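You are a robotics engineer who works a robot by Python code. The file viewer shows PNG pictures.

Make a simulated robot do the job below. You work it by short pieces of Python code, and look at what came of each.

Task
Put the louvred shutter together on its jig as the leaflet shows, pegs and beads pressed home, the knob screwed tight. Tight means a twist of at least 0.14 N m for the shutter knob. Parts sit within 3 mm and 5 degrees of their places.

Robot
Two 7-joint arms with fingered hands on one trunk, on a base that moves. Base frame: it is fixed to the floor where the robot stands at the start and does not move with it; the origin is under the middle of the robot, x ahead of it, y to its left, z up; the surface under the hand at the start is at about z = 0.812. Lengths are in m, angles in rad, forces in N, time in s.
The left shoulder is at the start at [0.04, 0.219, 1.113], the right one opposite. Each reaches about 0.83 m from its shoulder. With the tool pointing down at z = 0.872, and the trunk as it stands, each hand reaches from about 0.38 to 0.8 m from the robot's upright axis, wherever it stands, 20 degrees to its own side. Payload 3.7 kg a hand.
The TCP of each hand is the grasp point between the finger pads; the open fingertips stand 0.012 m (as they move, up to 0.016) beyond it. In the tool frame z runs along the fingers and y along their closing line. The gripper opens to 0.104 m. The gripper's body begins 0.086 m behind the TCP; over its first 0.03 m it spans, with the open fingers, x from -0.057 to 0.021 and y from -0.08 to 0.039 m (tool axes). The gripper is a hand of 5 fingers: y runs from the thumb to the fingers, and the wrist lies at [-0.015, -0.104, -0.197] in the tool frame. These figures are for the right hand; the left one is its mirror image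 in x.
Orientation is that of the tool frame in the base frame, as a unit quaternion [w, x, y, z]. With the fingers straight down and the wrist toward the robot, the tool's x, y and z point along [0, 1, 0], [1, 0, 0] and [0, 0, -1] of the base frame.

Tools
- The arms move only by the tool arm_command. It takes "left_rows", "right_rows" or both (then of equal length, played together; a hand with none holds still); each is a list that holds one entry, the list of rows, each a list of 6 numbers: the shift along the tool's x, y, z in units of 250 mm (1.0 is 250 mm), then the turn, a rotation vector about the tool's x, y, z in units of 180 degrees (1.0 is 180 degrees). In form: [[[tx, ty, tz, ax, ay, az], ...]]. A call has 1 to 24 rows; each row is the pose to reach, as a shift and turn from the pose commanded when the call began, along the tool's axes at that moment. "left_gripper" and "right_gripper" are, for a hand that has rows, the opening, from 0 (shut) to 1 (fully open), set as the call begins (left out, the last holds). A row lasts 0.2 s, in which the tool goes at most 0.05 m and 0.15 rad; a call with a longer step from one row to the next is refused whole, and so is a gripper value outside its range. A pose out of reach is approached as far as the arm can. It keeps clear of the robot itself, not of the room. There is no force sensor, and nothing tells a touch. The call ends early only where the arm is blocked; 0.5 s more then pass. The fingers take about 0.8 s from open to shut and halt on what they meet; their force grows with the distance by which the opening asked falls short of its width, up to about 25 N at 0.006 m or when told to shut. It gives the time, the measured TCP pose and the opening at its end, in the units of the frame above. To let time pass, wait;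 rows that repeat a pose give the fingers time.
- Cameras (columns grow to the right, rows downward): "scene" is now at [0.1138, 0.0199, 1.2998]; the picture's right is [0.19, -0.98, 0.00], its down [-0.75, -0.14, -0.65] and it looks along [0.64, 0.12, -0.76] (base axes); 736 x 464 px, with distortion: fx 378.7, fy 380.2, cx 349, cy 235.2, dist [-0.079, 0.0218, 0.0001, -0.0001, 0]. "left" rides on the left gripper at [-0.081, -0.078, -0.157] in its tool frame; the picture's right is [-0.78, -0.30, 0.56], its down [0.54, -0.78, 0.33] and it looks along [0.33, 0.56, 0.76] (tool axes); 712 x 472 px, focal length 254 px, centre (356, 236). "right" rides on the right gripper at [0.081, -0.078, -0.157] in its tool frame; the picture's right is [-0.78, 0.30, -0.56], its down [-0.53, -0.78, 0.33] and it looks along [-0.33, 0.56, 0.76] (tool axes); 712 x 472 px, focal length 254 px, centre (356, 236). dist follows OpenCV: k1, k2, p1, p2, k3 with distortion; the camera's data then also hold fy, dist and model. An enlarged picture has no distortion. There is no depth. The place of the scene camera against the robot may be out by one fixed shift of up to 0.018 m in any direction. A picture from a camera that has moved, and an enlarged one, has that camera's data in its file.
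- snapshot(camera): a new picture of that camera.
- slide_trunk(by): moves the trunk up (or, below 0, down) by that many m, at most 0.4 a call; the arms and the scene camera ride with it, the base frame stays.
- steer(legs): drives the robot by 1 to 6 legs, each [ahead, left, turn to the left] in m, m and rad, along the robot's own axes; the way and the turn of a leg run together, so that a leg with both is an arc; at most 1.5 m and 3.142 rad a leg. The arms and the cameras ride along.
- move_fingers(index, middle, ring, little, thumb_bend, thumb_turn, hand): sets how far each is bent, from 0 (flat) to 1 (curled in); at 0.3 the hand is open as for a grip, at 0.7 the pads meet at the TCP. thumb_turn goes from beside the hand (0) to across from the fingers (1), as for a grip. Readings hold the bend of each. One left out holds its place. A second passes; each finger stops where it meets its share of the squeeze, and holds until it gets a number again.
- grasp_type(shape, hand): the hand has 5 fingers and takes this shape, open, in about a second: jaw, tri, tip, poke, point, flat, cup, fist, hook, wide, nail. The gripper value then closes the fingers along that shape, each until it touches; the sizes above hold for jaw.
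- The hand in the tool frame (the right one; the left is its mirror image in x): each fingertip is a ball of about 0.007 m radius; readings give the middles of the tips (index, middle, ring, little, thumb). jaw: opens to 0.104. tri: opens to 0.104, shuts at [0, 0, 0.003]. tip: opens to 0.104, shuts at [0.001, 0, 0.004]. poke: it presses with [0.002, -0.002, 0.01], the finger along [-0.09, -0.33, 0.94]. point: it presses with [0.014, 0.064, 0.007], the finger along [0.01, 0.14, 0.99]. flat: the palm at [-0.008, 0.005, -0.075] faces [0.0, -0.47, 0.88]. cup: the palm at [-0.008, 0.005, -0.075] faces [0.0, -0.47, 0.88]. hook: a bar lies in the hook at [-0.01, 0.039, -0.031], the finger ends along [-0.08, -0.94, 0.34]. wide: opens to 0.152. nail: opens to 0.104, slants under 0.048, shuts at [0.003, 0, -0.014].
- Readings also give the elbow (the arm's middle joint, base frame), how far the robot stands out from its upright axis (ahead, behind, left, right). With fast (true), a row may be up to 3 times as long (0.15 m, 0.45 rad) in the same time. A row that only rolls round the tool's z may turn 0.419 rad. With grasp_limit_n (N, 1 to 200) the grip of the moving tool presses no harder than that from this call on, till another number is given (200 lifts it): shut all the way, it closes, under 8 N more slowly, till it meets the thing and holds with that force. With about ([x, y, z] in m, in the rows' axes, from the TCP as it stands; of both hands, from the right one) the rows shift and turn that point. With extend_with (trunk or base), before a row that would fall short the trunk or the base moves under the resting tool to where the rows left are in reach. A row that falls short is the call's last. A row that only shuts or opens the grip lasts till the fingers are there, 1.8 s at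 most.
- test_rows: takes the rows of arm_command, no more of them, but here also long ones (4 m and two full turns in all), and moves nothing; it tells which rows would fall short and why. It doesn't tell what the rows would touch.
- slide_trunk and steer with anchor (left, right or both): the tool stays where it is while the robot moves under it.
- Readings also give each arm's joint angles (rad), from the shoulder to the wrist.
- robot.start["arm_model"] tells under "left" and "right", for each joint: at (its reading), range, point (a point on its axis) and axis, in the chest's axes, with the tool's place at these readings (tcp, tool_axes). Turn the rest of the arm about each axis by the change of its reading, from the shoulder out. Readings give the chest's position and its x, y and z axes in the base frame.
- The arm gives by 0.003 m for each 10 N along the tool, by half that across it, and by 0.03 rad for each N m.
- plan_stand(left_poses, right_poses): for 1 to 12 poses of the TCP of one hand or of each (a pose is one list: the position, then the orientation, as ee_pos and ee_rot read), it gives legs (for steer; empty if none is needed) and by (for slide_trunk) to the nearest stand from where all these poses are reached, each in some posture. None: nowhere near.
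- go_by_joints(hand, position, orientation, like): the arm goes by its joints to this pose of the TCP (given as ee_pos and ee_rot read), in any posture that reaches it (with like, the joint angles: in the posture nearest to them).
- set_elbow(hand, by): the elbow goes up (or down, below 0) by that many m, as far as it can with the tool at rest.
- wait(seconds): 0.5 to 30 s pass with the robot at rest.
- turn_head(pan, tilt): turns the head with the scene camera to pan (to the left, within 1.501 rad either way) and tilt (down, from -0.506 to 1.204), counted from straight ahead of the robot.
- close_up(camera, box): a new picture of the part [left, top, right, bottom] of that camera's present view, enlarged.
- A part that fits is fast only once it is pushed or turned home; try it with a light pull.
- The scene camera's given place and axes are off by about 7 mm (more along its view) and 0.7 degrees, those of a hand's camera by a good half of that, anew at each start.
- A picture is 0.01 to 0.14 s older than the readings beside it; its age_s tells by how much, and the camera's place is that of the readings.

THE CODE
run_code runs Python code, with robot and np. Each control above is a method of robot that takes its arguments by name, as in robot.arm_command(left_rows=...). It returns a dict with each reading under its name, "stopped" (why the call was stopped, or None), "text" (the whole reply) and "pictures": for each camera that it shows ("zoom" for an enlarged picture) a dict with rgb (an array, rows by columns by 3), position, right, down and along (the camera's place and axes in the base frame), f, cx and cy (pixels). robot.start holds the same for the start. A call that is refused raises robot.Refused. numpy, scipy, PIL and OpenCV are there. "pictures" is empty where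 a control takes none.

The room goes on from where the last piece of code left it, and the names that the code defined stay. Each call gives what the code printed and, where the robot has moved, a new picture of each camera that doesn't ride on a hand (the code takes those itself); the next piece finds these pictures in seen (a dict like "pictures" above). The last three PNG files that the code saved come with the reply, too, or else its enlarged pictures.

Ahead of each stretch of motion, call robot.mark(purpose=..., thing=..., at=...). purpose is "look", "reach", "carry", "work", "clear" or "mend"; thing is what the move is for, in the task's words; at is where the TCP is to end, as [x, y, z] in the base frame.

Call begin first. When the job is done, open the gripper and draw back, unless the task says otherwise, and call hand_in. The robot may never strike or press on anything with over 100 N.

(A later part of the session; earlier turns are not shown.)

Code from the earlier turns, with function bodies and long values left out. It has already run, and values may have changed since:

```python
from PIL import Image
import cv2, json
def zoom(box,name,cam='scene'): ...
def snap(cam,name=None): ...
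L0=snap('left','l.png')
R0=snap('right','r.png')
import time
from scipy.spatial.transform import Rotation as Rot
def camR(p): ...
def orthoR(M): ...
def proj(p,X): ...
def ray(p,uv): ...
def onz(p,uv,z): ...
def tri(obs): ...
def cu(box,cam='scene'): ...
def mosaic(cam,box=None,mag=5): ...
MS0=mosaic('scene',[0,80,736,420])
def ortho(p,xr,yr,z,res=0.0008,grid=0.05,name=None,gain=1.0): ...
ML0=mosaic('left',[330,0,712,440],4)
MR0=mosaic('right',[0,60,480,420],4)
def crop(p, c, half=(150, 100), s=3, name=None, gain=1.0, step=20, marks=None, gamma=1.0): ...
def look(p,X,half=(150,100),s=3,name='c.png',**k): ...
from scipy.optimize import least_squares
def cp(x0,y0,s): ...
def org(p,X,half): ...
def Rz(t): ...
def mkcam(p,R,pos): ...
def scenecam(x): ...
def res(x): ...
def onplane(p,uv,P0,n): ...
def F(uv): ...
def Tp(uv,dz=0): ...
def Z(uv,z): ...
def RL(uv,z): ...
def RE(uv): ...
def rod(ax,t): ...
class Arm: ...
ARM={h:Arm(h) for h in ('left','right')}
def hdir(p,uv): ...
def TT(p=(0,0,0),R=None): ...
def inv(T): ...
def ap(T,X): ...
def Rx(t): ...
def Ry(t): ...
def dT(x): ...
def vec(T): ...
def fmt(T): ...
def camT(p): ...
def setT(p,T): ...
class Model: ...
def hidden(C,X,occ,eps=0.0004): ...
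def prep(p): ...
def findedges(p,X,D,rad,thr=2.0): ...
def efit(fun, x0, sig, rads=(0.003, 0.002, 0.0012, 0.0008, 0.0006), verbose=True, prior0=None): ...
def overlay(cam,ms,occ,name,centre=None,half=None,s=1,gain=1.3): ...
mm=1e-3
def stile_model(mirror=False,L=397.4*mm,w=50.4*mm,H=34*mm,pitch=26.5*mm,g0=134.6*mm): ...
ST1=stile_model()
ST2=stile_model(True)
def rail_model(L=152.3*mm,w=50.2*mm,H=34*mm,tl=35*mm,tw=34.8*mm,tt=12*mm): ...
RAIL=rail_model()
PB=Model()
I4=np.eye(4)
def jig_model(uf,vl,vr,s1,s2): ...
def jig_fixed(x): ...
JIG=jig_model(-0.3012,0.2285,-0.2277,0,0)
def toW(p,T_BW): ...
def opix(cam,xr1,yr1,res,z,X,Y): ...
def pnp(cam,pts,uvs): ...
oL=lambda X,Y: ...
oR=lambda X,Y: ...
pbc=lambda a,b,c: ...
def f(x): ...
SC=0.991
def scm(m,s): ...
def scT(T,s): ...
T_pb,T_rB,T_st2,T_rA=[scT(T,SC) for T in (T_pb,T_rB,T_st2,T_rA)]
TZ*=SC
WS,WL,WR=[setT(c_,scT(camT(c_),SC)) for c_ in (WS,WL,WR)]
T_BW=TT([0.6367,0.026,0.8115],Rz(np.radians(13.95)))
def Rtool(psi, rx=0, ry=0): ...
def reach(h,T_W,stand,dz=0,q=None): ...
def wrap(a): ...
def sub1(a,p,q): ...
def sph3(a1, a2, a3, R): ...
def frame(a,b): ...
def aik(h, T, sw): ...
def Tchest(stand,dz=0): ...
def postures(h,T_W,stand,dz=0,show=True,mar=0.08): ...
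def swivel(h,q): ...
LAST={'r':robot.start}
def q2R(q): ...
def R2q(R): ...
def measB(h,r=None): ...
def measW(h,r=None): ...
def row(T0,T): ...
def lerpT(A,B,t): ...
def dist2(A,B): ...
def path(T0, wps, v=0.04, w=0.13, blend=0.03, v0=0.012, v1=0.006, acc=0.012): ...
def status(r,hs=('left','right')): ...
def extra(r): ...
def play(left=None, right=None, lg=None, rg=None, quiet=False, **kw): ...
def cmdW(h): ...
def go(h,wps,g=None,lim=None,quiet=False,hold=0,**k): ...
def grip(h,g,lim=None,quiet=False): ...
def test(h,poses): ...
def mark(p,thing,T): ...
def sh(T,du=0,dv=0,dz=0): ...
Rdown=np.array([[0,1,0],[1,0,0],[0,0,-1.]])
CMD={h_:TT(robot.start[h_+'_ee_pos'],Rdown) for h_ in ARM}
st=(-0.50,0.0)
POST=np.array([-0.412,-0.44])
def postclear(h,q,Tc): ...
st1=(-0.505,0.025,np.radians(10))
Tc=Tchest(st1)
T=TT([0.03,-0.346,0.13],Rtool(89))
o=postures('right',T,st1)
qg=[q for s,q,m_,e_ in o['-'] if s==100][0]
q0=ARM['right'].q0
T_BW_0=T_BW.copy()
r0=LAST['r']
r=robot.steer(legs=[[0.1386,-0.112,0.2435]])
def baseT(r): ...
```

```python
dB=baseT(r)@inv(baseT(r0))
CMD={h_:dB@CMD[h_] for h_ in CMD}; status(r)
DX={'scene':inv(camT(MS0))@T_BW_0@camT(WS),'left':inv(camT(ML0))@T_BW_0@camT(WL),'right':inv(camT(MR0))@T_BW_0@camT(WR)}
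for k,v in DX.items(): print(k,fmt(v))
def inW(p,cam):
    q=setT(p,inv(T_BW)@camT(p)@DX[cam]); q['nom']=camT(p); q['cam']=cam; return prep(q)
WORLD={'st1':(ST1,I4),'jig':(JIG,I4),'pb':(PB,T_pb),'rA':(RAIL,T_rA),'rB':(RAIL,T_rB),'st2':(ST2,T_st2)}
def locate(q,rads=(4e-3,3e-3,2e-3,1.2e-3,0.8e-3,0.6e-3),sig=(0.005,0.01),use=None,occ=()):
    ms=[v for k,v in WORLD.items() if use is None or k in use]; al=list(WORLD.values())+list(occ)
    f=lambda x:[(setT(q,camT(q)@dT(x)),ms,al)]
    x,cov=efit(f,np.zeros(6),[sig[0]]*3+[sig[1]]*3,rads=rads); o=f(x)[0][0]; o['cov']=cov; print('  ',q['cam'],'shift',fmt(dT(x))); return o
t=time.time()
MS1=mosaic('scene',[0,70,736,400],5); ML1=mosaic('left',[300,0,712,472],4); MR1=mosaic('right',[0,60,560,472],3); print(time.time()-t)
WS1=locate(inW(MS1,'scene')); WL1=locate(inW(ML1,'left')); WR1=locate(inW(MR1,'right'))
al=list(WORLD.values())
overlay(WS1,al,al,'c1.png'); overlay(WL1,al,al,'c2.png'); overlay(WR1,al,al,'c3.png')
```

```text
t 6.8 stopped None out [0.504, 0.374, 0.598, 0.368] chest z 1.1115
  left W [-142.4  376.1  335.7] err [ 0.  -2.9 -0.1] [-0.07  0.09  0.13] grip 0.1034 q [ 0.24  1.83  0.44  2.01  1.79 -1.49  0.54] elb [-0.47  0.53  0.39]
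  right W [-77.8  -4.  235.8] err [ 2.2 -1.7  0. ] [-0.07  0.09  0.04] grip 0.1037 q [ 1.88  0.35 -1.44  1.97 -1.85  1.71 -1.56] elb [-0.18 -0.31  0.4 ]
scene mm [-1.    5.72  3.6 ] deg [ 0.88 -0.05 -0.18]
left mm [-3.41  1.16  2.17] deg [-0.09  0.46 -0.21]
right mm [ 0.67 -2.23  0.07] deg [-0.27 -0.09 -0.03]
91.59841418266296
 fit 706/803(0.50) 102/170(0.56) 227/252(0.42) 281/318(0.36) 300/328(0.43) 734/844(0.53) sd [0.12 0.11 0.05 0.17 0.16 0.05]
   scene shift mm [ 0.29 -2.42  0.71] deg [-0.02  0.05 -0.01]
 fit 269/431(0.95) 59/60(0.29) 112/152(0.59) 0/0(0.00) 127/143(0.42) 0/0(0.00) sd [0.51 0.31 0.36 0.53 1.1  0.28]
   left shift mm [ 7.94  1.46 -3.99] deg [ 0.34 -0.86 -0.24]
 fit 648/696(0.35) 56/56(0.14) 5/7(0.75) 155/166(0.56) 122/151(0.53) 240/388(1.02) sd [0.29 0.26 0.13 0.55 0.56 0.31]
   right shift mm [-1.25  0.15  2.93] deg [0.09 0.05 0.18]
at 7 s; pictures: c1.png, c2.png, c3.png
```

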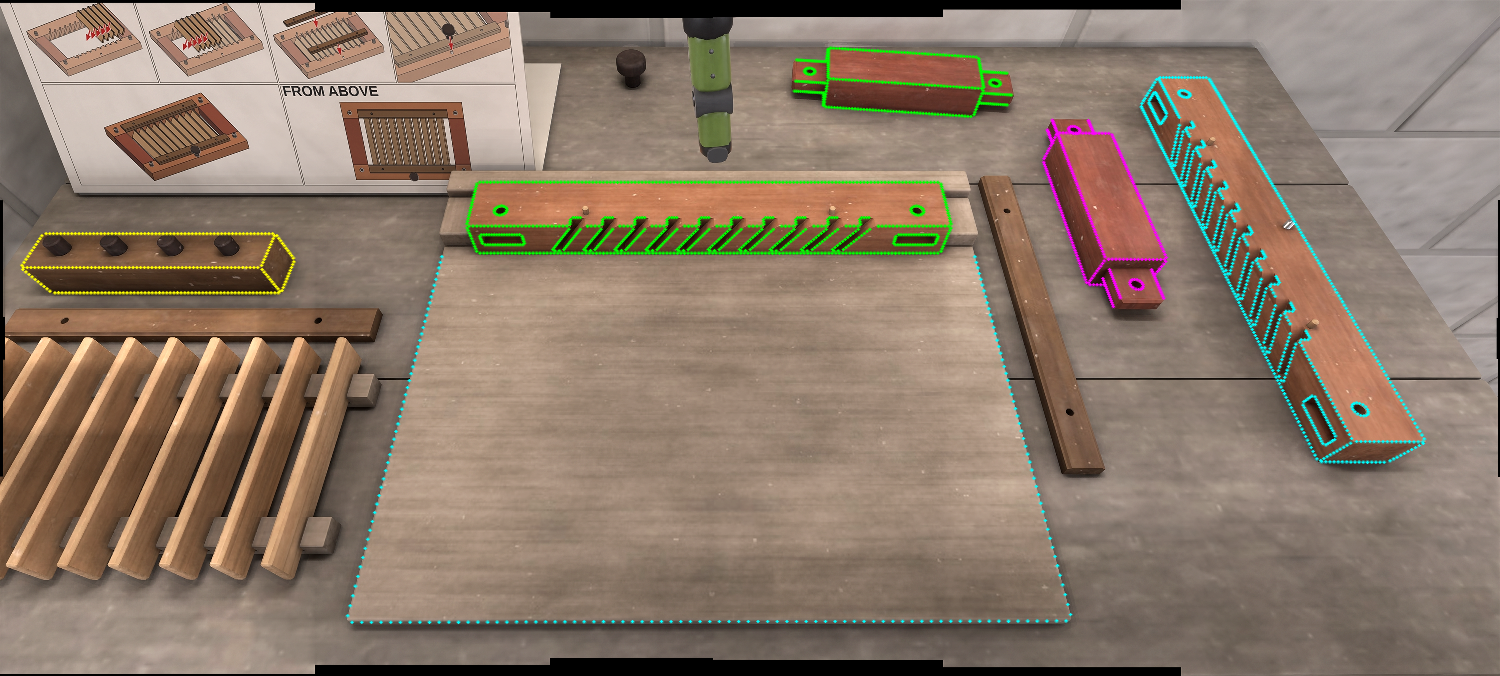

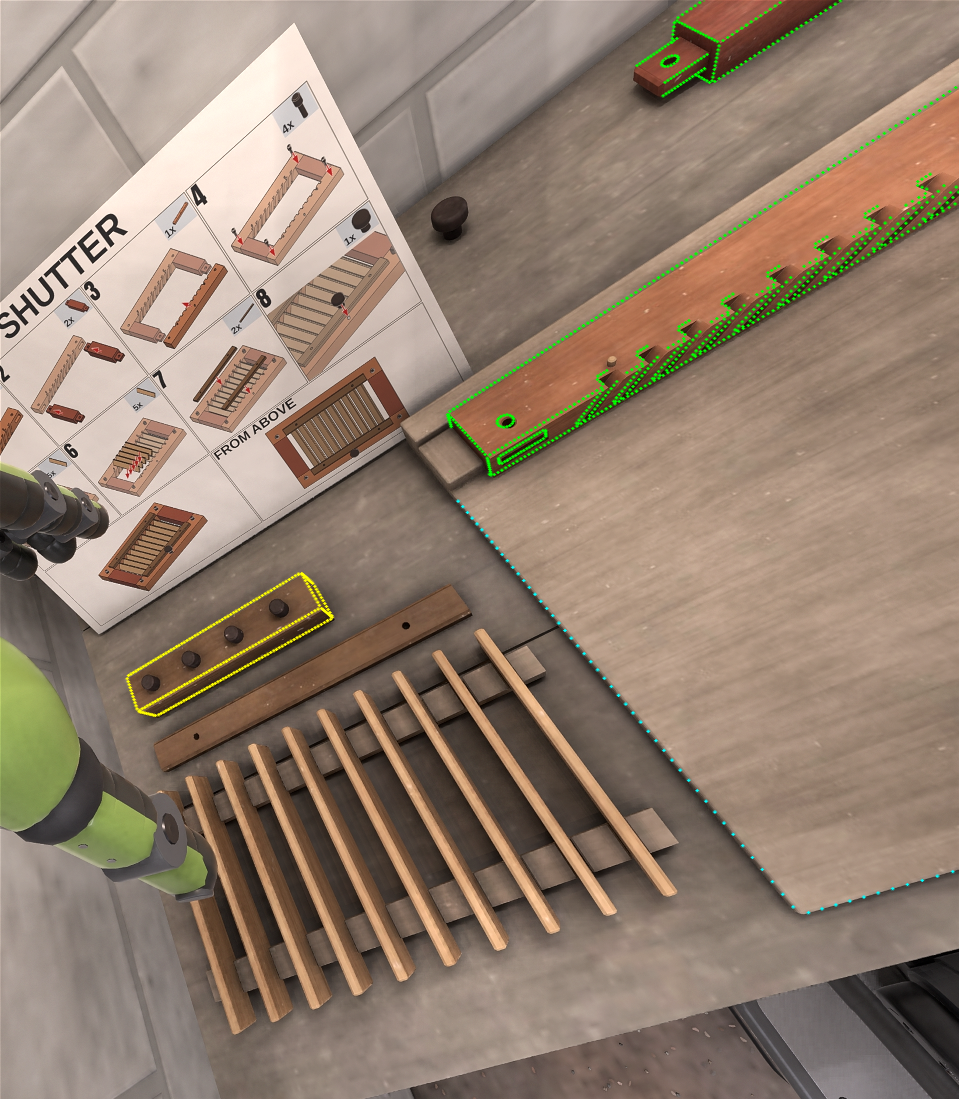

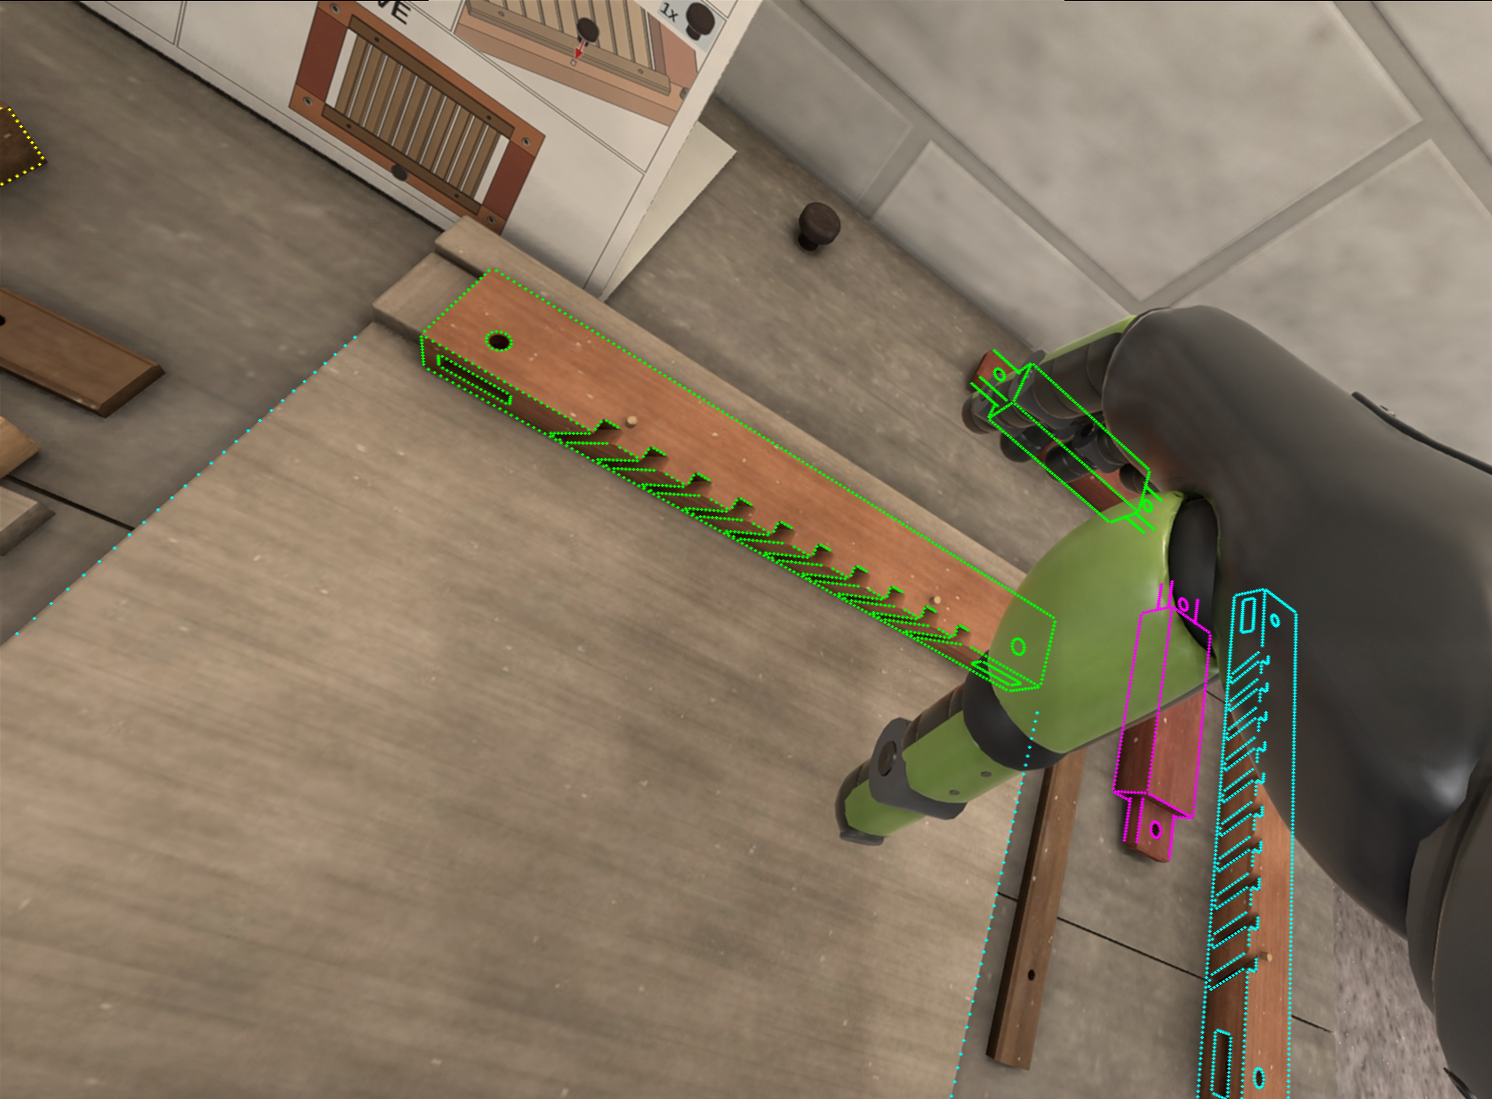

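```python
src=r'''
def gray(p):
    if 'g' not in p: p['g']=np.log(p['rgb'].astype(np.float32).sum(2)+30)
    return p['g']
PRES=0.0005
def orthog(p,z,ur,vr,occ,extra_mask=None):
    us=np.arange(ur[0],ur[1],PRES); vs=np.arange(vr[0],vr[1],PRES)
    X=np.stack([*np.meshgrid(us,vs,indexing='ij'),np.full((len(us),len(vs)),z)],-1)
    uv=(proj(p,X)-0.5).clip(-1e4,1e4).astype(np.float32); dep=(X-p['position'])@p['along']
    g=cv2.remap(cv2.GaussianBlur(gray(p),(0,0),0.8),uv[...,0],uv[...,1],cv2.INTER_LINEAR)
    bad=cv2.remap(prep(p)['bad'],uv[...,0],uv[...,1],cv2.INTER_NEAREST,borderValue=1,borderMode=cv2.BORDER_CONSTANT)>0
    bad|=(dep<0.05)|(dep/p['f']>0.0011)
    Xs=X[::4,::4]; hd=hidden(p['position'],Xs.reshape(-1,3)+[0,0,0.001],occ,eps=-0.0009).reshape(Xs.shape[:2])
    bad|=cv2.resize(hd.astype(np.uint8),(Xs.shape[1]*4,Xs.shape[0]*4),interpolation=cv2.INTER_NEAREST)[:bad.shape[0],:bad.shape[1]]>0
    g=cv2.GaussianBlur(g,(0,0),1.2)-cv2.GaussianBlur(g,(0,0),7)
    return g,cv2.dilate(bad.astype(np.uint8),np.ones((13,13),np.uint8))>0,us,vs
def patches(q,occ,search=0.005,hs=24):
    out=[];S=int(search/PRES)
    for z,ur,vr,g0,b0 in REFS:
        g,b,us,vs=orthog(q,z,ur,vr,occ)
        for i in range(hs+S,g.shape[0]-hs-S,32):
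            for j in range(hs+S,g.shape[1]-hs-S,32):
                if b0[i-hs:i+hs,j-hs:j+hs].any() or b[i-hs:i+hs,j-hs:j+hs].any(): continue
                c=cv2.matchTemplate(g[i-hs-S:i+hs+S,j-hs-S:j+hs+S],g0[i-hs:i+hs,j-hs:j+hs],cv2.TM_CCOEFF_NORMED)
                a,e=np.unravel_index(c.argmax(),c.shape)
                if c[a,e]<0.6 or min(a,e)<1 or max(a,e)>=2*S: continue
                gr=np.array([c[a+1,e]-c[a-1,e],c[a,e+1]-c[a,e-1]])/2; hx=(c[a+1,e+1]+c[a-1,e-1]-c[a+1,e-1]-c[a-1,e+1])/4
                Hs=-np.array([[c[a+1,e]-2*c[a,e]+c[a-1,e],hx],[hx,c[a,e+1]-2*c[a,e]+c[a,e-1]]],float)
                if np.linalg.eigvalsh(Hs).min()<0.003: continue
                d=(np.array([a-S,e-S])+np.linalg.solve(Hs,gr))*PRES; X=np.array([us[i]-PRES/2,vs[j]-PRES/2,z])
                C=np.linalg.inv(Hs)*(1.02-c[a,e])*0.03*PRES**2+np.eye(2)*(0.00012)**2
                out.append((X,proj(q,X+[d[0],d[1],0]),np.linalg.cholesky(np.linalg.inv(C)).T))
    return [np.array(a) for a in zip(*out)] if out else None
def patchres(cam,pt):
    X,uv,L=pt; d=ray(cam,uv); Y=cam['position']+d*((X[:,2]-cam['position'][2])/d[:,2])[:,None]
    return np.einsum('nij,nj->ni',L,(Y-X)[:,:2])
def handmask(q):
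    # the hand's own body and fingers in its camera: dark grey or green, joined to the wrist corner
    im=cv2.blur(q['rgb'].astype(np.float32),(5,5)); r,g,b=im[...,0],im[...,1],im[...,2]
    m=((r<1.16*b+3)&(r+g+b<250))|((g>r*1.02)&(g>b*1.25))
    m=cv2.morphologyEx(m.astype(np.uint8),cv2.MORPH_OPEN,np.ones((7,7),np.uint8)); m=cv2.morphologyEx(m,cv2.MORPH_CLOSE,np.ones((9,9),np.uint8))
    q['bad']=np.maximum(prep(q)['bad'],cv2.dilate(m,np.ones((13,13),np.uint8))); return q
def locate(q,use=None,occ=(),sig=(0.004,0.008),search=0.005,rads=(1.2e-3,0.8e-3,0.6e-3),verbose=True):
    ms=[v for k,v in WORLD.items() if (use is None or k in use) and len(v[0].P)]; al=list(WORLD.values())+list(occ)
    sig=np.array([sig[0]]*3+[sig[1]]*3); T0=camT(q); C=lambda x:setT(q,T0@dT(x)); x=np.zeros(6); gray(q)
    def step(x,rs,w,grp,n=6):
        for it in range(n):
            r=rs(x); J=np.stack([(rs(x+np.eye(6)[i]*1e-6)-r)/1e-6 for i in range(6)],1)
            sc=max(1.5,1.5*np.median(np.abs(r))) if len(r) else 1; ww=w/(1+(r/sc)**2)**1.5; H=J.T@(J*ww[:,None])+np.diag(1/sig**2)
            x=x-np.linalg.solve(H,J.T@(ww*r)+x/sig**2)
        return x,H,rs(x)
    pt=None
    for s in (search,0.0025):
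        pt=patches(C(x),al,s)
        if pt is not None: x,H,r=step(x,lambda y:patchres(C(y),pt).ravel(),0.5,None,10)
    xp=x.copy(); npt=0 if pt is None else len(pt[0])
    X=np.vstack([ap(T,m.P) for m,T in ms]); D=np.vstack([m.D@T[:3,:3].T for m,T in ms]); vis=~hidden(C(x)['position'],X,al); X=X[vis]; D=D[vis]
    for rad in rads:
        cam=C(x); rp=max(rad*q['f']/(0.55 if q['cam']=='scene' else max(0.2,cam['position'][2])),2.0); ok,e,n,w=findedges(cam,X,D,rp); se=max(0.6,rp/4)
        rs=lambda y:np.r_[((proj(C(y),X[ok])-e[ok])*n[ok]).sum(1)/se,patchres(C(y),pt).ravel() if npt else []]
        x,H,r=step(x,rs,np.r_[w[ok]*0.1,np.full(2*npt,0.5)],None)
    o=C(x); o['cov']=np.linalg.inv(H); ne=ok.sum()
    if verbose: print(' ',q['cam'],'patches',npt,'(%.2f)'%(np.median(np.abs(r[ne:])) if npt else 0),'edges %d/%d (%.2f px)'%((np.abs(r[:ne])*se<1.2).sum(),ne,np.median(np.abs(r[:ne]))*se if ne else 0),'shiftW',((o['position']-q['position'])*1000).round(2),np.degrees(T0[:3,:3]@x[3:]).round(2),'vs patch only',((x-xp)*1000).round(1),'sd',(np.sqrt(np.diag(o['cov']))*1000).round(2))
    return o
'''
exec(src); open('lib4.py','w').write(src)
def blk(lo,hi): m=Model(); m.box(lo,hi,edges=False); m.P=np.zeros((0,3)); m.D=np.zeros((0,3)); return m
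WORLD['rack']=(blk((-0.275,0.25,TZ),(-0.095,0.6,0.035)),I4); WORLD['b1']=(blk((-0.095,0.265,TZ),(-0.055,0.57,0.0)),I4); WORLD['b2']=(blk((-0.205,-0.285,TZ),(0.095,-0.245,0.0)),I4)
WORLD['leaf']=(blk((0.07,0.155,TZ),(0.3,0.6,0.3)),I4); WORLD['knob']=(blk((0.222,0.06,TZ),(0.262,0.1,0.025)),I4)
al=list(WORLD.values()); handmask(WS1); WS1['bad'][:int(proj(WS1,[0.09,0,0])[1]),int(proj(WS1,[0.09,0.04,0])[0]):int(proj(WS1,[0.09,-0.03,0])[0])]=1
REFS=[]
for z,ur,vr in ((0,(-0.296,-0.001),(-0.223,0.223)),(TZ,(-0.325,0.295),(-0.56,0.58))):
    g0,b0,_,_=orthog(WS1,z,ur,vr,al); REFS.append((z,ur,vr,g0,b0))
Image.fromarray(np.where(REFS[1][4],0,128+REFS[1][3]*1500).clip(0,255).astype(np.uint8)[::-1,::-1]).resize((1140,620)).save('c1.png')
t=time.time()
WL1=locate(handmask(inW(ML1,'left')),search=0.008); WR1=locate(handmask(inW(MR1,'right')),search=0.008)
WL0=locate(handmask(inW(ML0,'left')),search=0.008); WR0=locate(handmask(inW(MR0,'right')),search=0.008); WS0=locate(handmask(inW(MS0,'scene')),search=0.008); print(time.time()-t)
Image.fromarray(np.where(WR1['bad'][...,None]>0,[255,0,255],WR1['rgb']).astype(np.uint8)).resize((840,618)).save('c2.png')
```

```text
left patches 245 (0.24) edges 918/1052 (0.60 px) shiftW [ 1.9  -3.38  1.16] [ 0.17 -0.14  0.08] vs patch only [-0.2 -0.2  0.  -0.3  0.3  0.1] sd [0.16 0.09 0.11 0.17 0.32 0.11]
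  right patches 429 (0.22) edges 1341/1442 (0.41 px) shiftW [-0.27 -1.85 -2.72] [ 0.26 -0.29 -0.01] vs patch only [ 0.  -0.   0.  -0.  -0.1 -0. ] sd [0.06 0.05 0.02 0.11 0.12 0.07]
  left patches 377 (0.25) edges 1177/1266 (0.52 px) shiftW [-2.11 -1.89 -0.25] [ 0.15 -0.2   0.05] vs patch only [-0.1 -0.  -0.  -0.1  0.1  0. ] sd [0.09 0.06 0.08 0.1  0.17 0.08]
  right patches 572 (0.26) edges 1113/1219 (0.50 px) shiftW [-1.75 -0.55 -2.3 ] [ 0.11 -0.33 -0.03] vs patch only [ 0. -0. -0. -0. -0. -0.] sd [0.05 0.04 0.02 0.07 0.1  0.04]
  scene patches 712 (0.24) edges 2344/2466 (0.38 px) shiftW [0.32 0.31 0.13] [-0.01  0.02 -0.02] vs patch only [ 0.  0. -0.  0. -0. -0.] sd [0.04 0.03 0.03 0.05 0.06 0.03]
24.940677404403687
at 7 s; pictures: c1.png, c2.png
```

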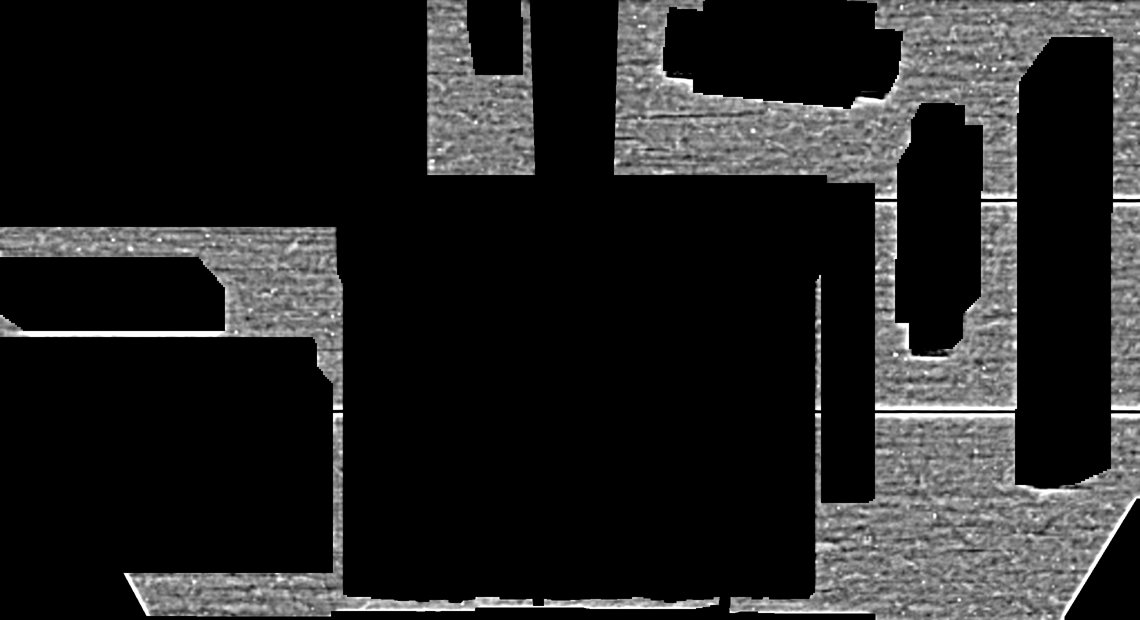

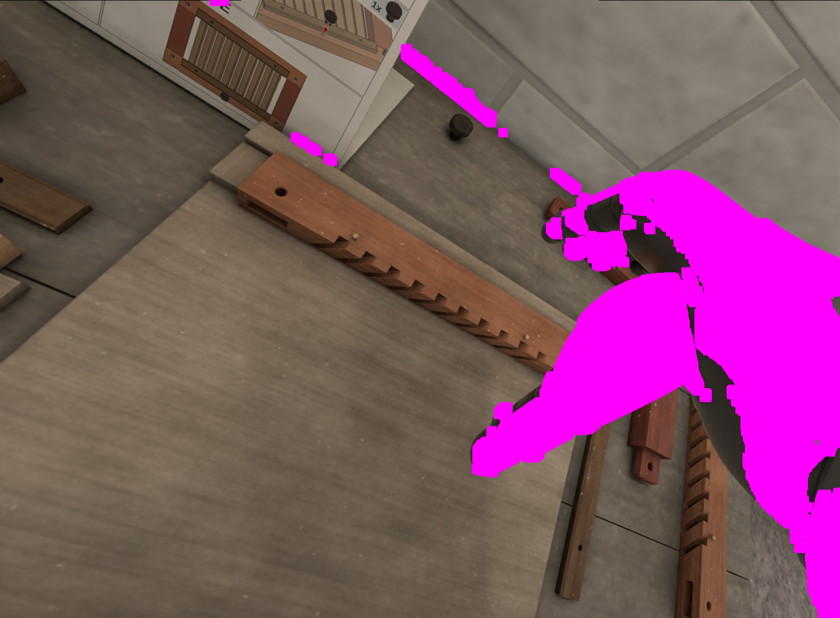

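```python
CAL=[(k['cam'],s_,k['nom'],camT(k)) for k,s_ in ((WS0,0),(WL0,0),(WR0,0),(WS1,1),(WL1,1),(WR1,1))]
CAMS=['scene','left','right']; STAND=1
def calib(verbose=True):
    global T_BW,DX,SCALE
    ns=max(c[1] for c in CAL)+1
    def un(x):
        Ts=[T_BW_0@dT(x[1:7])@dT([*x[25+3*k:27+3*k],0,0,0,x[27+3*k]]) for k in range(ns)]
        return 1+x[0],Ts,{c:dT(x[7+6*i:13+6*i]) for i,c in enumerate(CAMS)}
    pri=np.r_[0.005,0.01,0.01,0.002,0.002,0.002,0.02,[0.008]*3,[0.01]*3,([0.003]*3+[0.005]*3)*2,[0.003,0.003,0.004]*ns]
    def er(x):
        s,Ts,D=un(x); o=[]
        for c,k,N,Wc in CAL:
            A=inv(Ts[k])@N@D[c]; B=scT(Wc,s); o.append(np.r_[A[:3,3]-B[:3,3],Rot.from_matrix(A[:3,:3]@B[:3,:3].T).as_rotvec()])
        return np.array(o)
    sol=least_squares(lambda x:np.r_[(er(x)/([0.0006]*3+[0.002]*3)).ravel(),x/pri],np.zeros(len(pri)),x_scale=pri,loss='soft_l1',f_scale=2)
    SCALE,Ts,DX=un(sol.x); T_BW=Ts[STAND]; sd=np.sqrt(np.diag(np.linalg.inv(sol.jac.T@sol.jac)))
    if verbose:
        print('scale %.4f +-%.4f'%(SCALE,sd[0]),'T_BW',fmt(T_BW),'sd',(sd[1:4]*1000).round(1))
        for i,c in enumerate(CAMS): print(c,fmt(DX[c]),'sd',(sd[7+6*i:10+6*i]*1000).round(1))
        for c,e in list(zip(CAL,er(sol.x)))[-8:]: print('  ',c[0],c[1],(e[:3]*1000).round(1),np.degrees(e[3:]).round(2))
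calib()
CMD={h_:TT(measB(h_)[:3,3],Rz(0.2385)@Rdown) for h_ in CMD}; status(LAST['r'])
def chestW(r=None):
    r=r or LAST['r']; return inv(T_BW)@TT(r['chest position'],orthoR(np.array(r['chest axes']).T))
def pcheck(h,poses,every=2):
    Tc=chestW(); q=np.array(LAST['r'][h+'_joint angles']); br=np.sign(q[5])
    for k,T in enumerate(poses):
        q,e=ARM[h].ik((inv(Tc)@T)[:3,3],(inv(Tc)@T)[:3,:3],q)
        if k%every==0 or k==len(poses)-1:
            al_=[(s,qq) for s in range(-20,171,10) for qq,m_,e_ in aik(h,inv(Tc)@T,np.radians(s)) if np.sign(qq[5])==br and m_>0.03]
            P=ARM[h].fk(q)[2]; s_=''
            if al_:
                s_='sw %d..%d'%(al_[0][0],al_[-1][0])
                if h=='right': s_+=' post min %.3f'%min(postclear(h,qq,Tc) for s,qq in al_)
                else: s_+=' elbow v max %.3f'%max(ap(Tc,ARM[h].fk(qq)[2][3])[1] for s,qq in al_)
            print(k,T[:3,3].round(3),'D %.3f'%np.linalg.norm(P[5]-P[1]),'e %.4f'%e,'sw %.0f'%swivel(h,q),q.round(2),s_)
gA=TT(T_rA[:3,3]+[0,0,0.027],Rtool(-90.6))
p=path(cmdW('right'),[sh(gA,0,0.02,0.13),sh(gA,0,0,0.06),gA]); print(len(p)); pcheck('right',p)
print(test('right',p[1::2]+[p[-1]]))
gI=TT([-0.12,-0.172,0.027],Rtool(-90))
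p2=path(gA,[sh(gA,0,0,0.06),sh(gI,-0.02,0,0.05),gI,sh(gI,0.045,0,0)]); print(len(p2)); pcheck('right',p+p2,3)
print(test('right',(p[1::3]+p2[::2])[:23]+[p2[-1]]))
```

```text
scale 1.0003 +-0.0037 T_BW mm [633.94  25.51 811.73] deg [ 0.03  0.03 13.95] sd [3.1 3.1 1.6]
scene mm [-0.59  5.39  2.53] deg [ 0.82 -0.03 -0.14] sd [2.1 1.9 2. ]
left mm [-1.06  0.04 -0.52] deg [-0.08  0.2  -0.16] sd [2.  1.9 1.8]
right mm [0.29 1.36 0.84] deg [-0.01 -0.13  0.21] sd [2.  1.9 1.6]
   scene 0 [-0.1  0.   0.2] [-0.01  0.02  0.01]
   left 0 [ 0.5 -0.2  0.6] [ 0.   -0.    0.02]
   right 0 [-0.4  0.1 -0.2] [ 0.03 -0.01  0.04]
   scene 1 [ 0.  -0.  -0.2] [ 0.01  0.01 -0.02]
   left 1 [-0.6  0.1 -0.7] [ 0.03 -0.01 -0.04]
   right 1 [0.5 0.  0.3] [-0.06 -0.   -0.02]
t 6.8 stopped None out [0.504, 0.374, 0.598, 0.368] chest z 1.1115
  left W [-139.8  376.1  335.2] err [0. 0. 0.] [-0.07  0.09 -0.02] grip 0.1034 q [ 0.24  1.83  0.44  2.01  1.79 -1.49  0.54] elb [-0.46  0.53  0.39]
  right W [-75.   -4.  235.5] err [0. 0. 0.] [-0.07  0.09 -0.11] grip 0.1037 q [ 1.88  0.35 -1.44  1.97 -1.85  1.71 -1.56] elb [-0.17 -0.31  0.4 ]
18
0 [-0.072 -0.012  0.233] D 0.372 e 0.0001 sw 96 [ 1.88  0.36 -1.45  1.97 -1.86  1.72 -1.54] sw 80..170 post min 0.190
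2 [-0.057 -0.051  0.222] D 0.370 e 0.0000 sw 96 [ 1.87  0.42 -1.49  1.97 -1.88  1.78 -1.43] sw 90..170 post min 0.183
4 [-0.036 -0.103  0.208] D 0.377 e 0.0000 sw 95 [ 1.85  0.5  -1.54  1.95 -1.9   1.85 -1.31] sw 90..160 post min 0.173
6 [-0.016 -0.156  0.193] D 0.393 e 0.0000 sw 95 [ 1.82  0.57 -1.58  1.88 -1.92  1.9  -1.2 ] sw 90..150 post min 0.165
8 [ 0.005 -0.209  0.178] D 0.417 e 0.0000 sw 95 [ 1.8   0.62 -1.62  1.77 -1.94  1.94 -1.11] sw 100..140 post min 0.158
10 [ 0.025 -0.261  0.163] D 0.451 e 0.0000 sw 96 [ 1.78  0.64 -1.68  1.62 -1.94  1.96 -1.03] sw 100..140 post min 0.154
12 [ 0.046 -0.314  0.147] D 0.492 e 0.0000 sw 97 [ 1.75  0.64 -1.72  1.4  -1.94  1.96 -0.98] sw 100..130 post min 0.155
14 [ 0.05  -0.344  0.077] D 0.502 e 0.0000 sw 99 [ 1.63  0.67 -1.76  1.35 -2.    1.84 -0.93] sw -20..130 post min 0.149
16 [ 0.05  -0.346  0.024] D 0.508 e 0.0000 sw 100 [ 1.54  0.66 -1.79  1.31 -2.04  1.75 -0.89] sw -20..130 post min 0.150
17 [ 0.05  -0.346  0.015] D 0.509 e 0.0001 sw 100 [ 1.53  0.65 -1.79  1.31 -2.04  1.73 -0.89] sw -20..130 post min 0.151
every row is in reach
right fingertips at the last pose, as now bent (base frame): [[0.783, -0.355, 0.825], [0.767, -0.36, 0.824], [0.75, -0.364, 0.828], [0.735, -0.366, 0.847], [0.75, -0.243, 0.826]]
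13
0 [-0.072 -0.012  0.233] D 0.372 e 0.0001 sw 96 [ 1.88  0.36 -1.45  1.97 -1.86  1.72 -1.54] sw 80..170 post min 0.190
3 [-0.047 -0.077  0.215] D 0.372 e 0.0000 sw 96 [ 1.86  0.46 -1.51  1.96 -1.89  1.81 -1.37] sw 90..160 post min 0.178
6 [-0.016 -0.156  0.193] D 0.393 e 0.0000 sw 95 [ 1.82  0.57 -1.58  1.88 -1.92  1.9  -1.2 ] sw 90..150 post min 0.165
9 [ 0.015 -0.235  0.171] D 0.433 e 0.0000 sw 95 [ 1.78  0.63 -1.64  1.7  -1.95  1.96 -1.07] sw 100..140 post min 0.155
12 [ 0.046 -0.314  0.147] D 0.492 e 0.0000 sw 97 [ 1.75  0.64 -1.72  1.4  -1.94  1.96 -0.98] sw 100..130 post min 0.155
15 [ 0.05  -0.346  0.045] D 0.505 e 0.0000 sw 100 [ 1.58  0.66 -1.78  1.33 -2.02  1.78 -0.91] sw -20..130 post min 0.150
18 [ 0.05  -0.346  0.026] D 0.507 e 0.0001 sw 100 [ 1.55  0.66 -1.79  1.32 -2.03  1.75 -0.9 ] sw -20..130 post min 0.150
21 [ 0.01  -0.309  0.076] D 0.462 e 0.0000 sw 97 [ 1.63  0.7  -1.74  1.56 -1.96  1.92 -0.76] sw -20..130 post min 0.146
24 [-0.074 -0.232  0.076] D 0.387 e 0.0000 sw 103 [ 1.73  0.63 -1.86  1.9  -1.72  1.96 -0.35] sw 110..140 post min 0.161
27 [-0.126 -0.172  0.043] D 0.362 e 0.0000 sw 105 [ 1.69  0.47 -1.91  2.01 -1.63  1.91 -0.05] sw 110..150 post min 0.185
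30 [-0.075 -0.172  0.027] D 0.411 e 0.0001 sw 106 [ 1.66  0.42 -1.93  1.8  -1.7   1.87 -0.21] sw 100..140 post min 0.185
every row is in reach
right fingertips at the last pose, as now bent (base frame): [[0.62, -0.216, 0.837], [0.604, -0.221, 0.836], [0.587, -0.225, 0.84], [0.572, -0.227, 0.86], [0.586, -0.104, 0.838]]
at 7 s; pictures: scene
```

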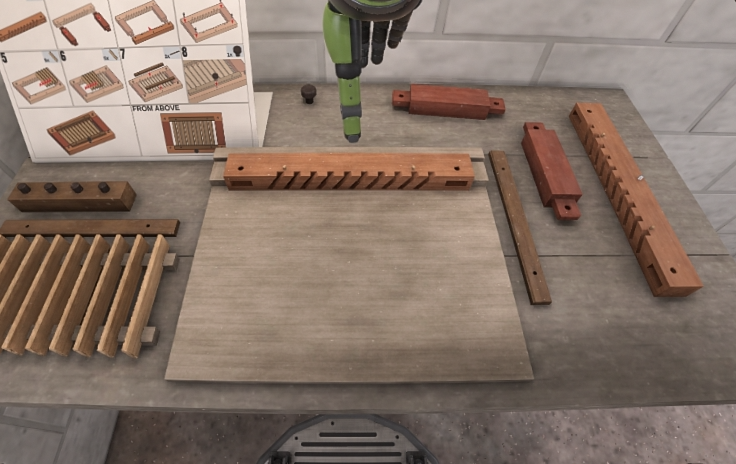

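```python
mark('reach','rail',gA)
r=robot.grasp_type(shape='tri',hand='right'); LAST['r']=r
r=go('right',[sh(gA,0,0.02,0.13),sh(gA,0,0,0.045)],g=0.72)
print(r['right_fingertips'],r['right_bend'])
def view(cam,box=None,mag=3,add=True,**k):
    m=mosaic(cam,box,mag) if mag>1 else snap(cam)
    q=locate(handmask(inW(m,cam)),**k)
    if add: CAL.append((cam,STAND,q['nom'],camT(q)))
    return q
V=view('right',[0,40,600,472],2.5); calib()
al=list(WORLD.values()); overlay(V,al,al,'c1.png')
```

```text
["right joints allow a turn about the tool's z of: [1.047, -1.92]"]
t 12.2 stopped None out [0.59, 0.374, 0.598, 0.472] chest z 1.1123
  right W [  48.1 -346.5   62.6] err [-2.3 -0.5  2.5] [-0.13  0.11 -0.02] grip 0.0743 q [ 1.75  0.65 -2.01  1.36 -1.85  1.7  -0.87] elb [-0.21 -0.4   0.34]
[[0.0086, 0.0435, 0.0039], [-0.0075, 0.0439, 0.0041], [-0.0243, -0.0071, -0.0554], [-0.0354, -0.0087, -0.062], [0.0002, -0.0446, 0.0034]] [0.41, 0.41, 0.95, 0.96, 0.42, 0.99]
  right patches 64 (0.35) edges 558/716 (0.71 px) shiftW [ 5.15  2.56 -2.6 ] [0.18 0.03 0.06] vs patch only [-0.1 -0.2  0.  -0.4  0.2 -0.4] sd [0.21 0.17 0.06 0.64 0.73 0.32]
scale 0.9959 +-0.0028 T_BW mm [630.56  23.86 812.88] deg [-0.07  0.01 13.79] sd [2.4 2.3 1.6]
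scene mm [-1.83  7.51  2.35] deg [ 0.83  0.14 -0.09] sd [1.2 1.3 1.6]
left mm [ 0.87  1.74 -0.56] deg [ 0.04  0.31 -0.11] sd [1.8 1.5 1.5]
right mm [-1.18  3.87  0.13] deg [-0.11 -0.03  0.26] sd [1.1 1.1 1.4]
   scene 0 [-0.1 -0.   0.3] [ 0.    0.02 -0.  ]
   left 0 [ 0.6 -0.2  0.7] [0.01 0.01 0.02]
   right 0 [-0.4  0.2 -0.5] [0.06 0.03 0.05]
   scene 1 [ 0.1  0.  -0.2] [0.01 0.01 0.  ]
   left 1 [-0.6  0.  -0.7] [ 0.04 -0.03 -0.02]
   right 1 [ 0.5  0.  -0.1] [-0.03  0.01  0.01]
   right 1 [-0.1 -0.1  0.7] [-0.06  0.05 -0.03]
at 12 s; pictures: scene, c1.png
```

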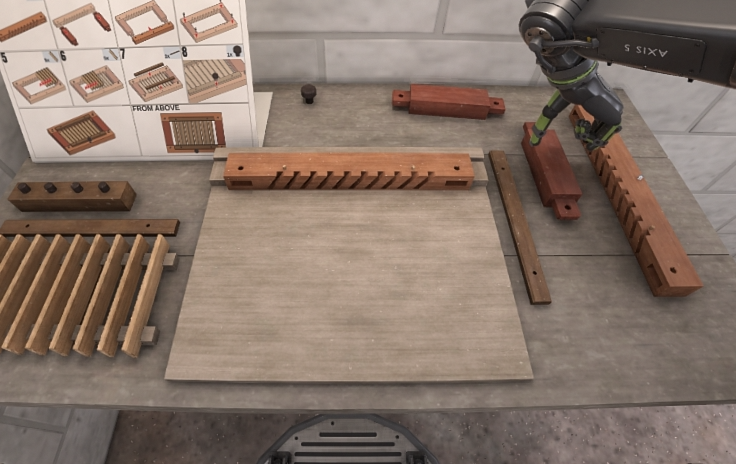

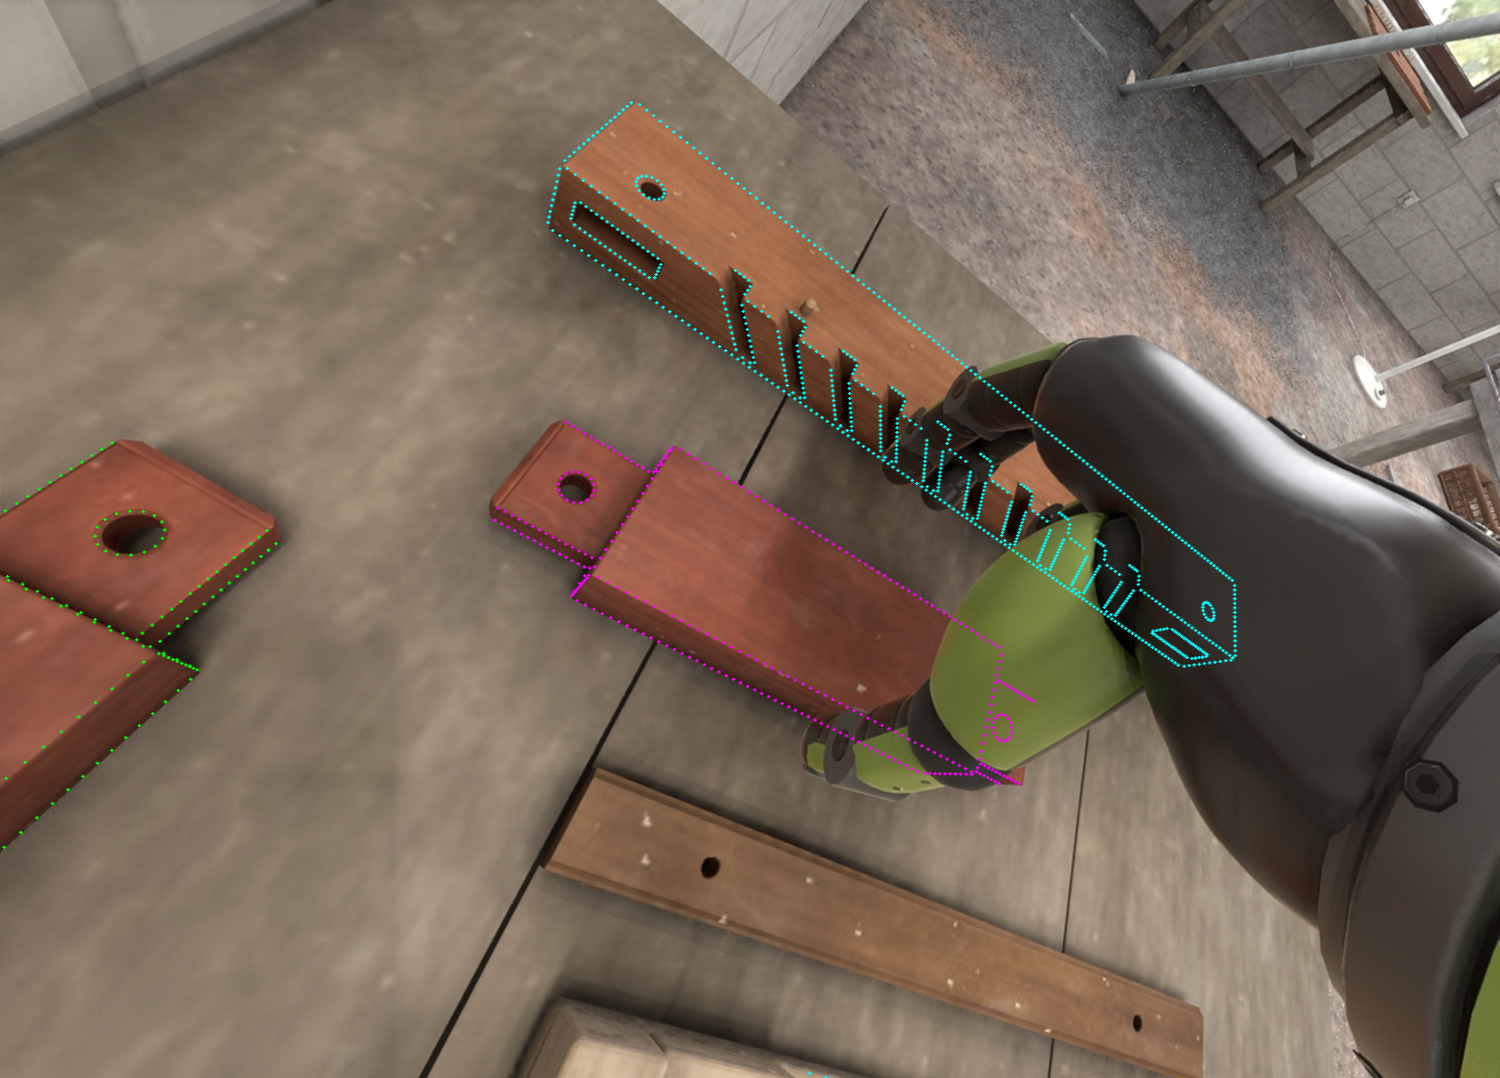

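```python
src=r'''
def calib(verbose=True,free=False):
    global T_BW,DX,SCALE
    ns=max(c[1] for c in CAL)+1
    def un(x):
        Ts=[T_BW_0@dT(x[1:7])@dT([*x[25+3*k:27+3*k],0,0,0,x[27+3*k]]) for k in range(ns)]
        return 1+x[0],Ts,{c:dT(x[7+6*i:13+6*i]) for i,c in enumerate(CAMS)}
    pri=np.r_[0.005 if free else 1e-6,0.01,0.01,0.002,0.002,0.002,0.02,[0.008]*3,[0.01]*3,([0.003]*3+[0.005]*3)*2,[0.003,0.003,0.004]*ns]
    def er(x):
        s,Ts,D=un(x); o=[]
        for c,k,N,Wc in CAL:
            A=inv(Ts[k])@N@D[c]; B=scT(Wc,s); o.append(np.r_[A[:3,3]-B[:3,3],Rot.from_matrix(A[:3,:3]@B[:3,:3].T).as_rotvec()])
        return np.array(o)
    sol=least_squares(lambda x:np.r_[(er(x)/([0.0006]*3+[0.0015]*3)).ravel(),x/pri],np.zeros(len(pri)),x_scale=pri,loss='soft_l1',f_scale=2)
    s,Ts,D=un(sol.x); sd=np.sqrt(np.diag(np.linalg.inv(sol.jac.T@sol.jac)))
    if free: print('free scale %.4f +-%.4f'%(s,sd[0])); return s
    T_BW=Ts[STAND]; DX=D
    if verbose:
        print('T_BW',fmt(T_BW))
        for i,c in enumerate(CAMS): print(c,fmt(DX[c]),'sd',(sd[7+6*i:10+6*i]*1000).round(1))
        for c,e in list(zip(CAL,er(sol.x)))[-4:]: print('  ',c[0],c[1],(e[:3]*1000).round(1),np.degrees(e[3:]).round(2))
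def toolW(q): return camT(q)@inv(XN[q['cam']]@DX[q['cam']])
OFF={'left':np.eye(4),'right':np.eye(4)}
def fix(h,T):
    # T: where the tool truly is (W) while nothing touches it; later aims are corrected by the difference
    C=cmdW(h); OFF[h]=(C[:3,3]-T[:3,3],T[:3,:3].T@C[:3,:3]); print('  offset',(OFF[h][0]*1000).round(1),np.degrees(T[:3,:3]@Rot.from_matrix(OFF[h][1]).as_rotvec()).round(2))
def aim(h,T): return TT(T[:3,3]+OFF[h][0],T[:3,:3]@OFF[h][1])
def mv(h,wps,**k): return go(h,[(aim(h,w[0]),w[1]) if isinstance(w,tuple) else aim(h,w) for w in wps],**k)
'''
exec(src); open('lib5.py','w').write(src)
OFF={h_:(np.zeros(3),np.eye(3)) for h_ in ARM}
XN={'left':inv(measB('left',robot.start))@camT(L0),'right':inv(measB('right',robot.start))@camT(R0)}
print(fmt(XN['right']),fmt(inv(measB('right'))@V['nom']))
XN['right']=lerpT(XN['right'],inv(measB('right'))@V['nom'],0.5)
calib()
fix('right',toolW(V))
r=mv('right',[(gA,0.02)])
r=grip('right',0.0); print(r['right_fingertips'],r['right_bend'])
```

```text
mm [  82.32  -78.74 -157.84] deg [-38.31  38.57 143.67] mm [  80.46  -78.83 -157.72] deg [-38.62  38.41 143.78]
T_BW mm [631.12  24.81 811.93] deg [-0.09  0.01 13.78]
scene mm [-2.84  7.55  1.09] deg [ 0.84  0.15 -0.1 ] sd [0.9 1.2 1.4]
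left mm [-1.22  2.67 -0.68] deg [ 0.04  0.33 -0.13] sd [1.1 1.3 1.5]
right mm [-1.82  2.94 -0.58] deg [-0.11 -0.02  0.26] sd [1.  0.9 1.3]
   scene 1 [ 0.2  0.1 -0.2] [0.01 0.   0.01]
   left 1 [-0.6 -0.  -0.7] [ 0.03 -0.02 -0.01]
   right 1 [ 0.5  0.  -0.2] [-0.02  0.01  0.01]
   right 1 [-0.2 -0.   1.2] [-0.05  0.05 -0.03]
  offset [ 3.2  0.1 -1.2] [ 0.06 -0.15  0.1 ]
["right joints allow a turn about the tool's z of: [1.047, -1.745]"]
t 13.3 stopped None out [0.589, 0.374, 0.598, 0.468] chest z 1.1123
  right W [  49.8 -346.8   15.9] err [-3.8 -1.   2. ] [-0.07  0.25  0.05] grip 0.0743 q [ 1.67  0.63 -2.03  1.34 -1.89  1.63 -0.83] elb [-0.19 -0.39  0.32]
["right joints allow a turn about the tool's z of: [1.047, -1.745]"]
t 15.0 stopped None out [0.589, 0.374, 0.598, 0.468] chest z 1.1123
  right W [  49.8 -346.5   16.1] err [-3.8 -0.7  2.2] [-0.07  0.25  0.05] grip 0.0444 q [ 1.67  0.63 -2.03  1.34 -1.89  1.63 -0.83] elb [-0.2  -0.39  0.32]
[[0.009, 0.0294, 0.0029], [-0.008, 0.0287, 0.0041], [-0.0247, -0.007, -0.0578], [-0.0366, -0.0081, -0.0641], [0.0009, -0.0317, 0.0031]] [0.53, 0.53, 0.96, 0.97, 0.52, 1.0]
at 15 s; pictures: scene
```

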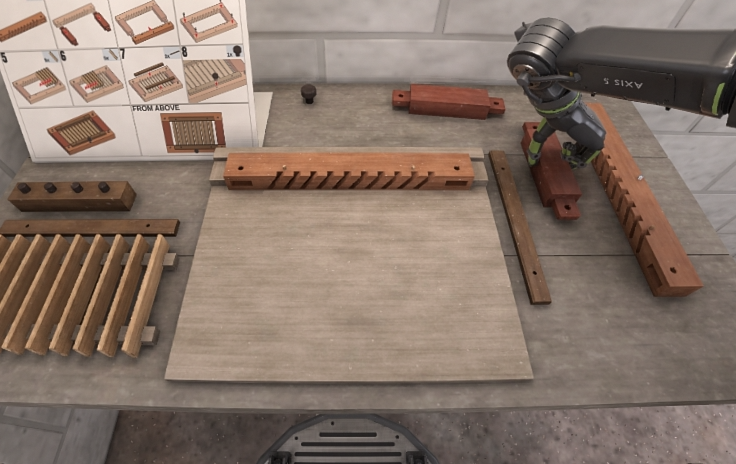

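```python
LR=152.3*mm*SC; VM=173.5*mm*SC; HH=34*mm*SC
gI=TT([-LR/2-0.035-0.008,-VM,0.028+0.004],Rtool(-90))
mark('carry','rail',gI)
r=mv('right',[(sh(gA,0,0,0.065),0.03),sh(gI,-0.012,-0.02,0.048),(gI,0.02)])
print(r['right_fingertips'])
Gin=inv(gA)@T_rA
del WORLD['rA']
def held(q,h,G): return toolW(q)@G
guess=measW('right')@Gin
V=view('right',[60,60,600,472],3,occ=[(RAIL,guess)]); Sv=view('scene',[380,130,560,330],5,add=False,occ=[(RAIL,guess)])
def fitpart(m,T0,cams,sig=(0.003,0.03),rads=(3e-3,2e-3,1.2e-3,0.8e-3,0.6e-3),occ=()):
    al=list(WORLD.values())+list(occ)
    f=lambda x:[(c,[(m,T0@dT(x))],al+[(m,T0@dT(x))]) for c in cams]
    sig=[sig[0]]*3+[sig[1]]*3 if len(sig)==2 else sig
    x,cov=efit(f,np.zeros(6),sig,rads=rads); T=T0@dT(x); print('  part',fmt(T)); return T
T=fitpart(RAIL,toolW(V)@Gin,[V,Sv]); print('tool',fmt(toolW(V)),'in hand',fmt(inv(toolW(V))@T))
al=list(WORLD.values())+[(RAIL,T)]; overlay(V,al,al,'c1.png'); overlay(Sv,al,al,'c2.png')
```

```text
["right joints allow a turn about the tool's z of: [3.491, -2.269]"]
t 17.8 stopped None out [0.437, 0.374, 0.599, 0.391] chest z 1.1123
  right W [-116.6 -171.3   31.9] err [-1.3  0.5  1.1] [-0.27  0.51 -0.1 ] grip 0.0398 q [ 1.84  0.38 -2.12  1.99 -1.54  1.71 -0.06] elb [-0.17 -0.33  0.37]
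[[0.0078, 0.0277, 0.0032], [-0.0095, 0.0283, 0.0042], [-0.0246, -0.0043, -0.0664], [-0.037, -0.0053, -0.0693], [-0.0005, -0.0298, 0.0029]]
  right patches 106 (0.40) edges 386/552 (0.68 px) shiftW [-2.8   1.86 -0.45] [-0.05 -0.09 -0.1 ] vs patch only [ 0.1 -0.1 -0.1 -0.2 -0.3 -0. ] sd [0.08 0.07 0.04 0.2  0.27 0.17]
  scene patches 49 (0.22) edges 99/103 (0.34 px) shiftW [-0.35 -0.72 -0.03] [ 0.05 -0.03 -0.  ] vs patch only [ 0.4  0.5  0.3  0.9 -0.5  0.5] sd [1.01 0.95 0.56 1.53 1.85 1.22]
 fit 165/202(0.28) 134/162(0.30) sd [0.08 0.08 0.14 2.99 1.97 0.95]
  part mm [-119.84 -169.77    5.07] deg [ 0.41 -0.23 -0.26]
tool mm [-120.27 -170.88   31.73] deg [179.72  -0.05  -0.51] in hand mm [ 0.58 -1.24 26.65] deg [-179.31   -0.36    0.87]
at 18 s; pictures: scene, c1.png, c2.png
```

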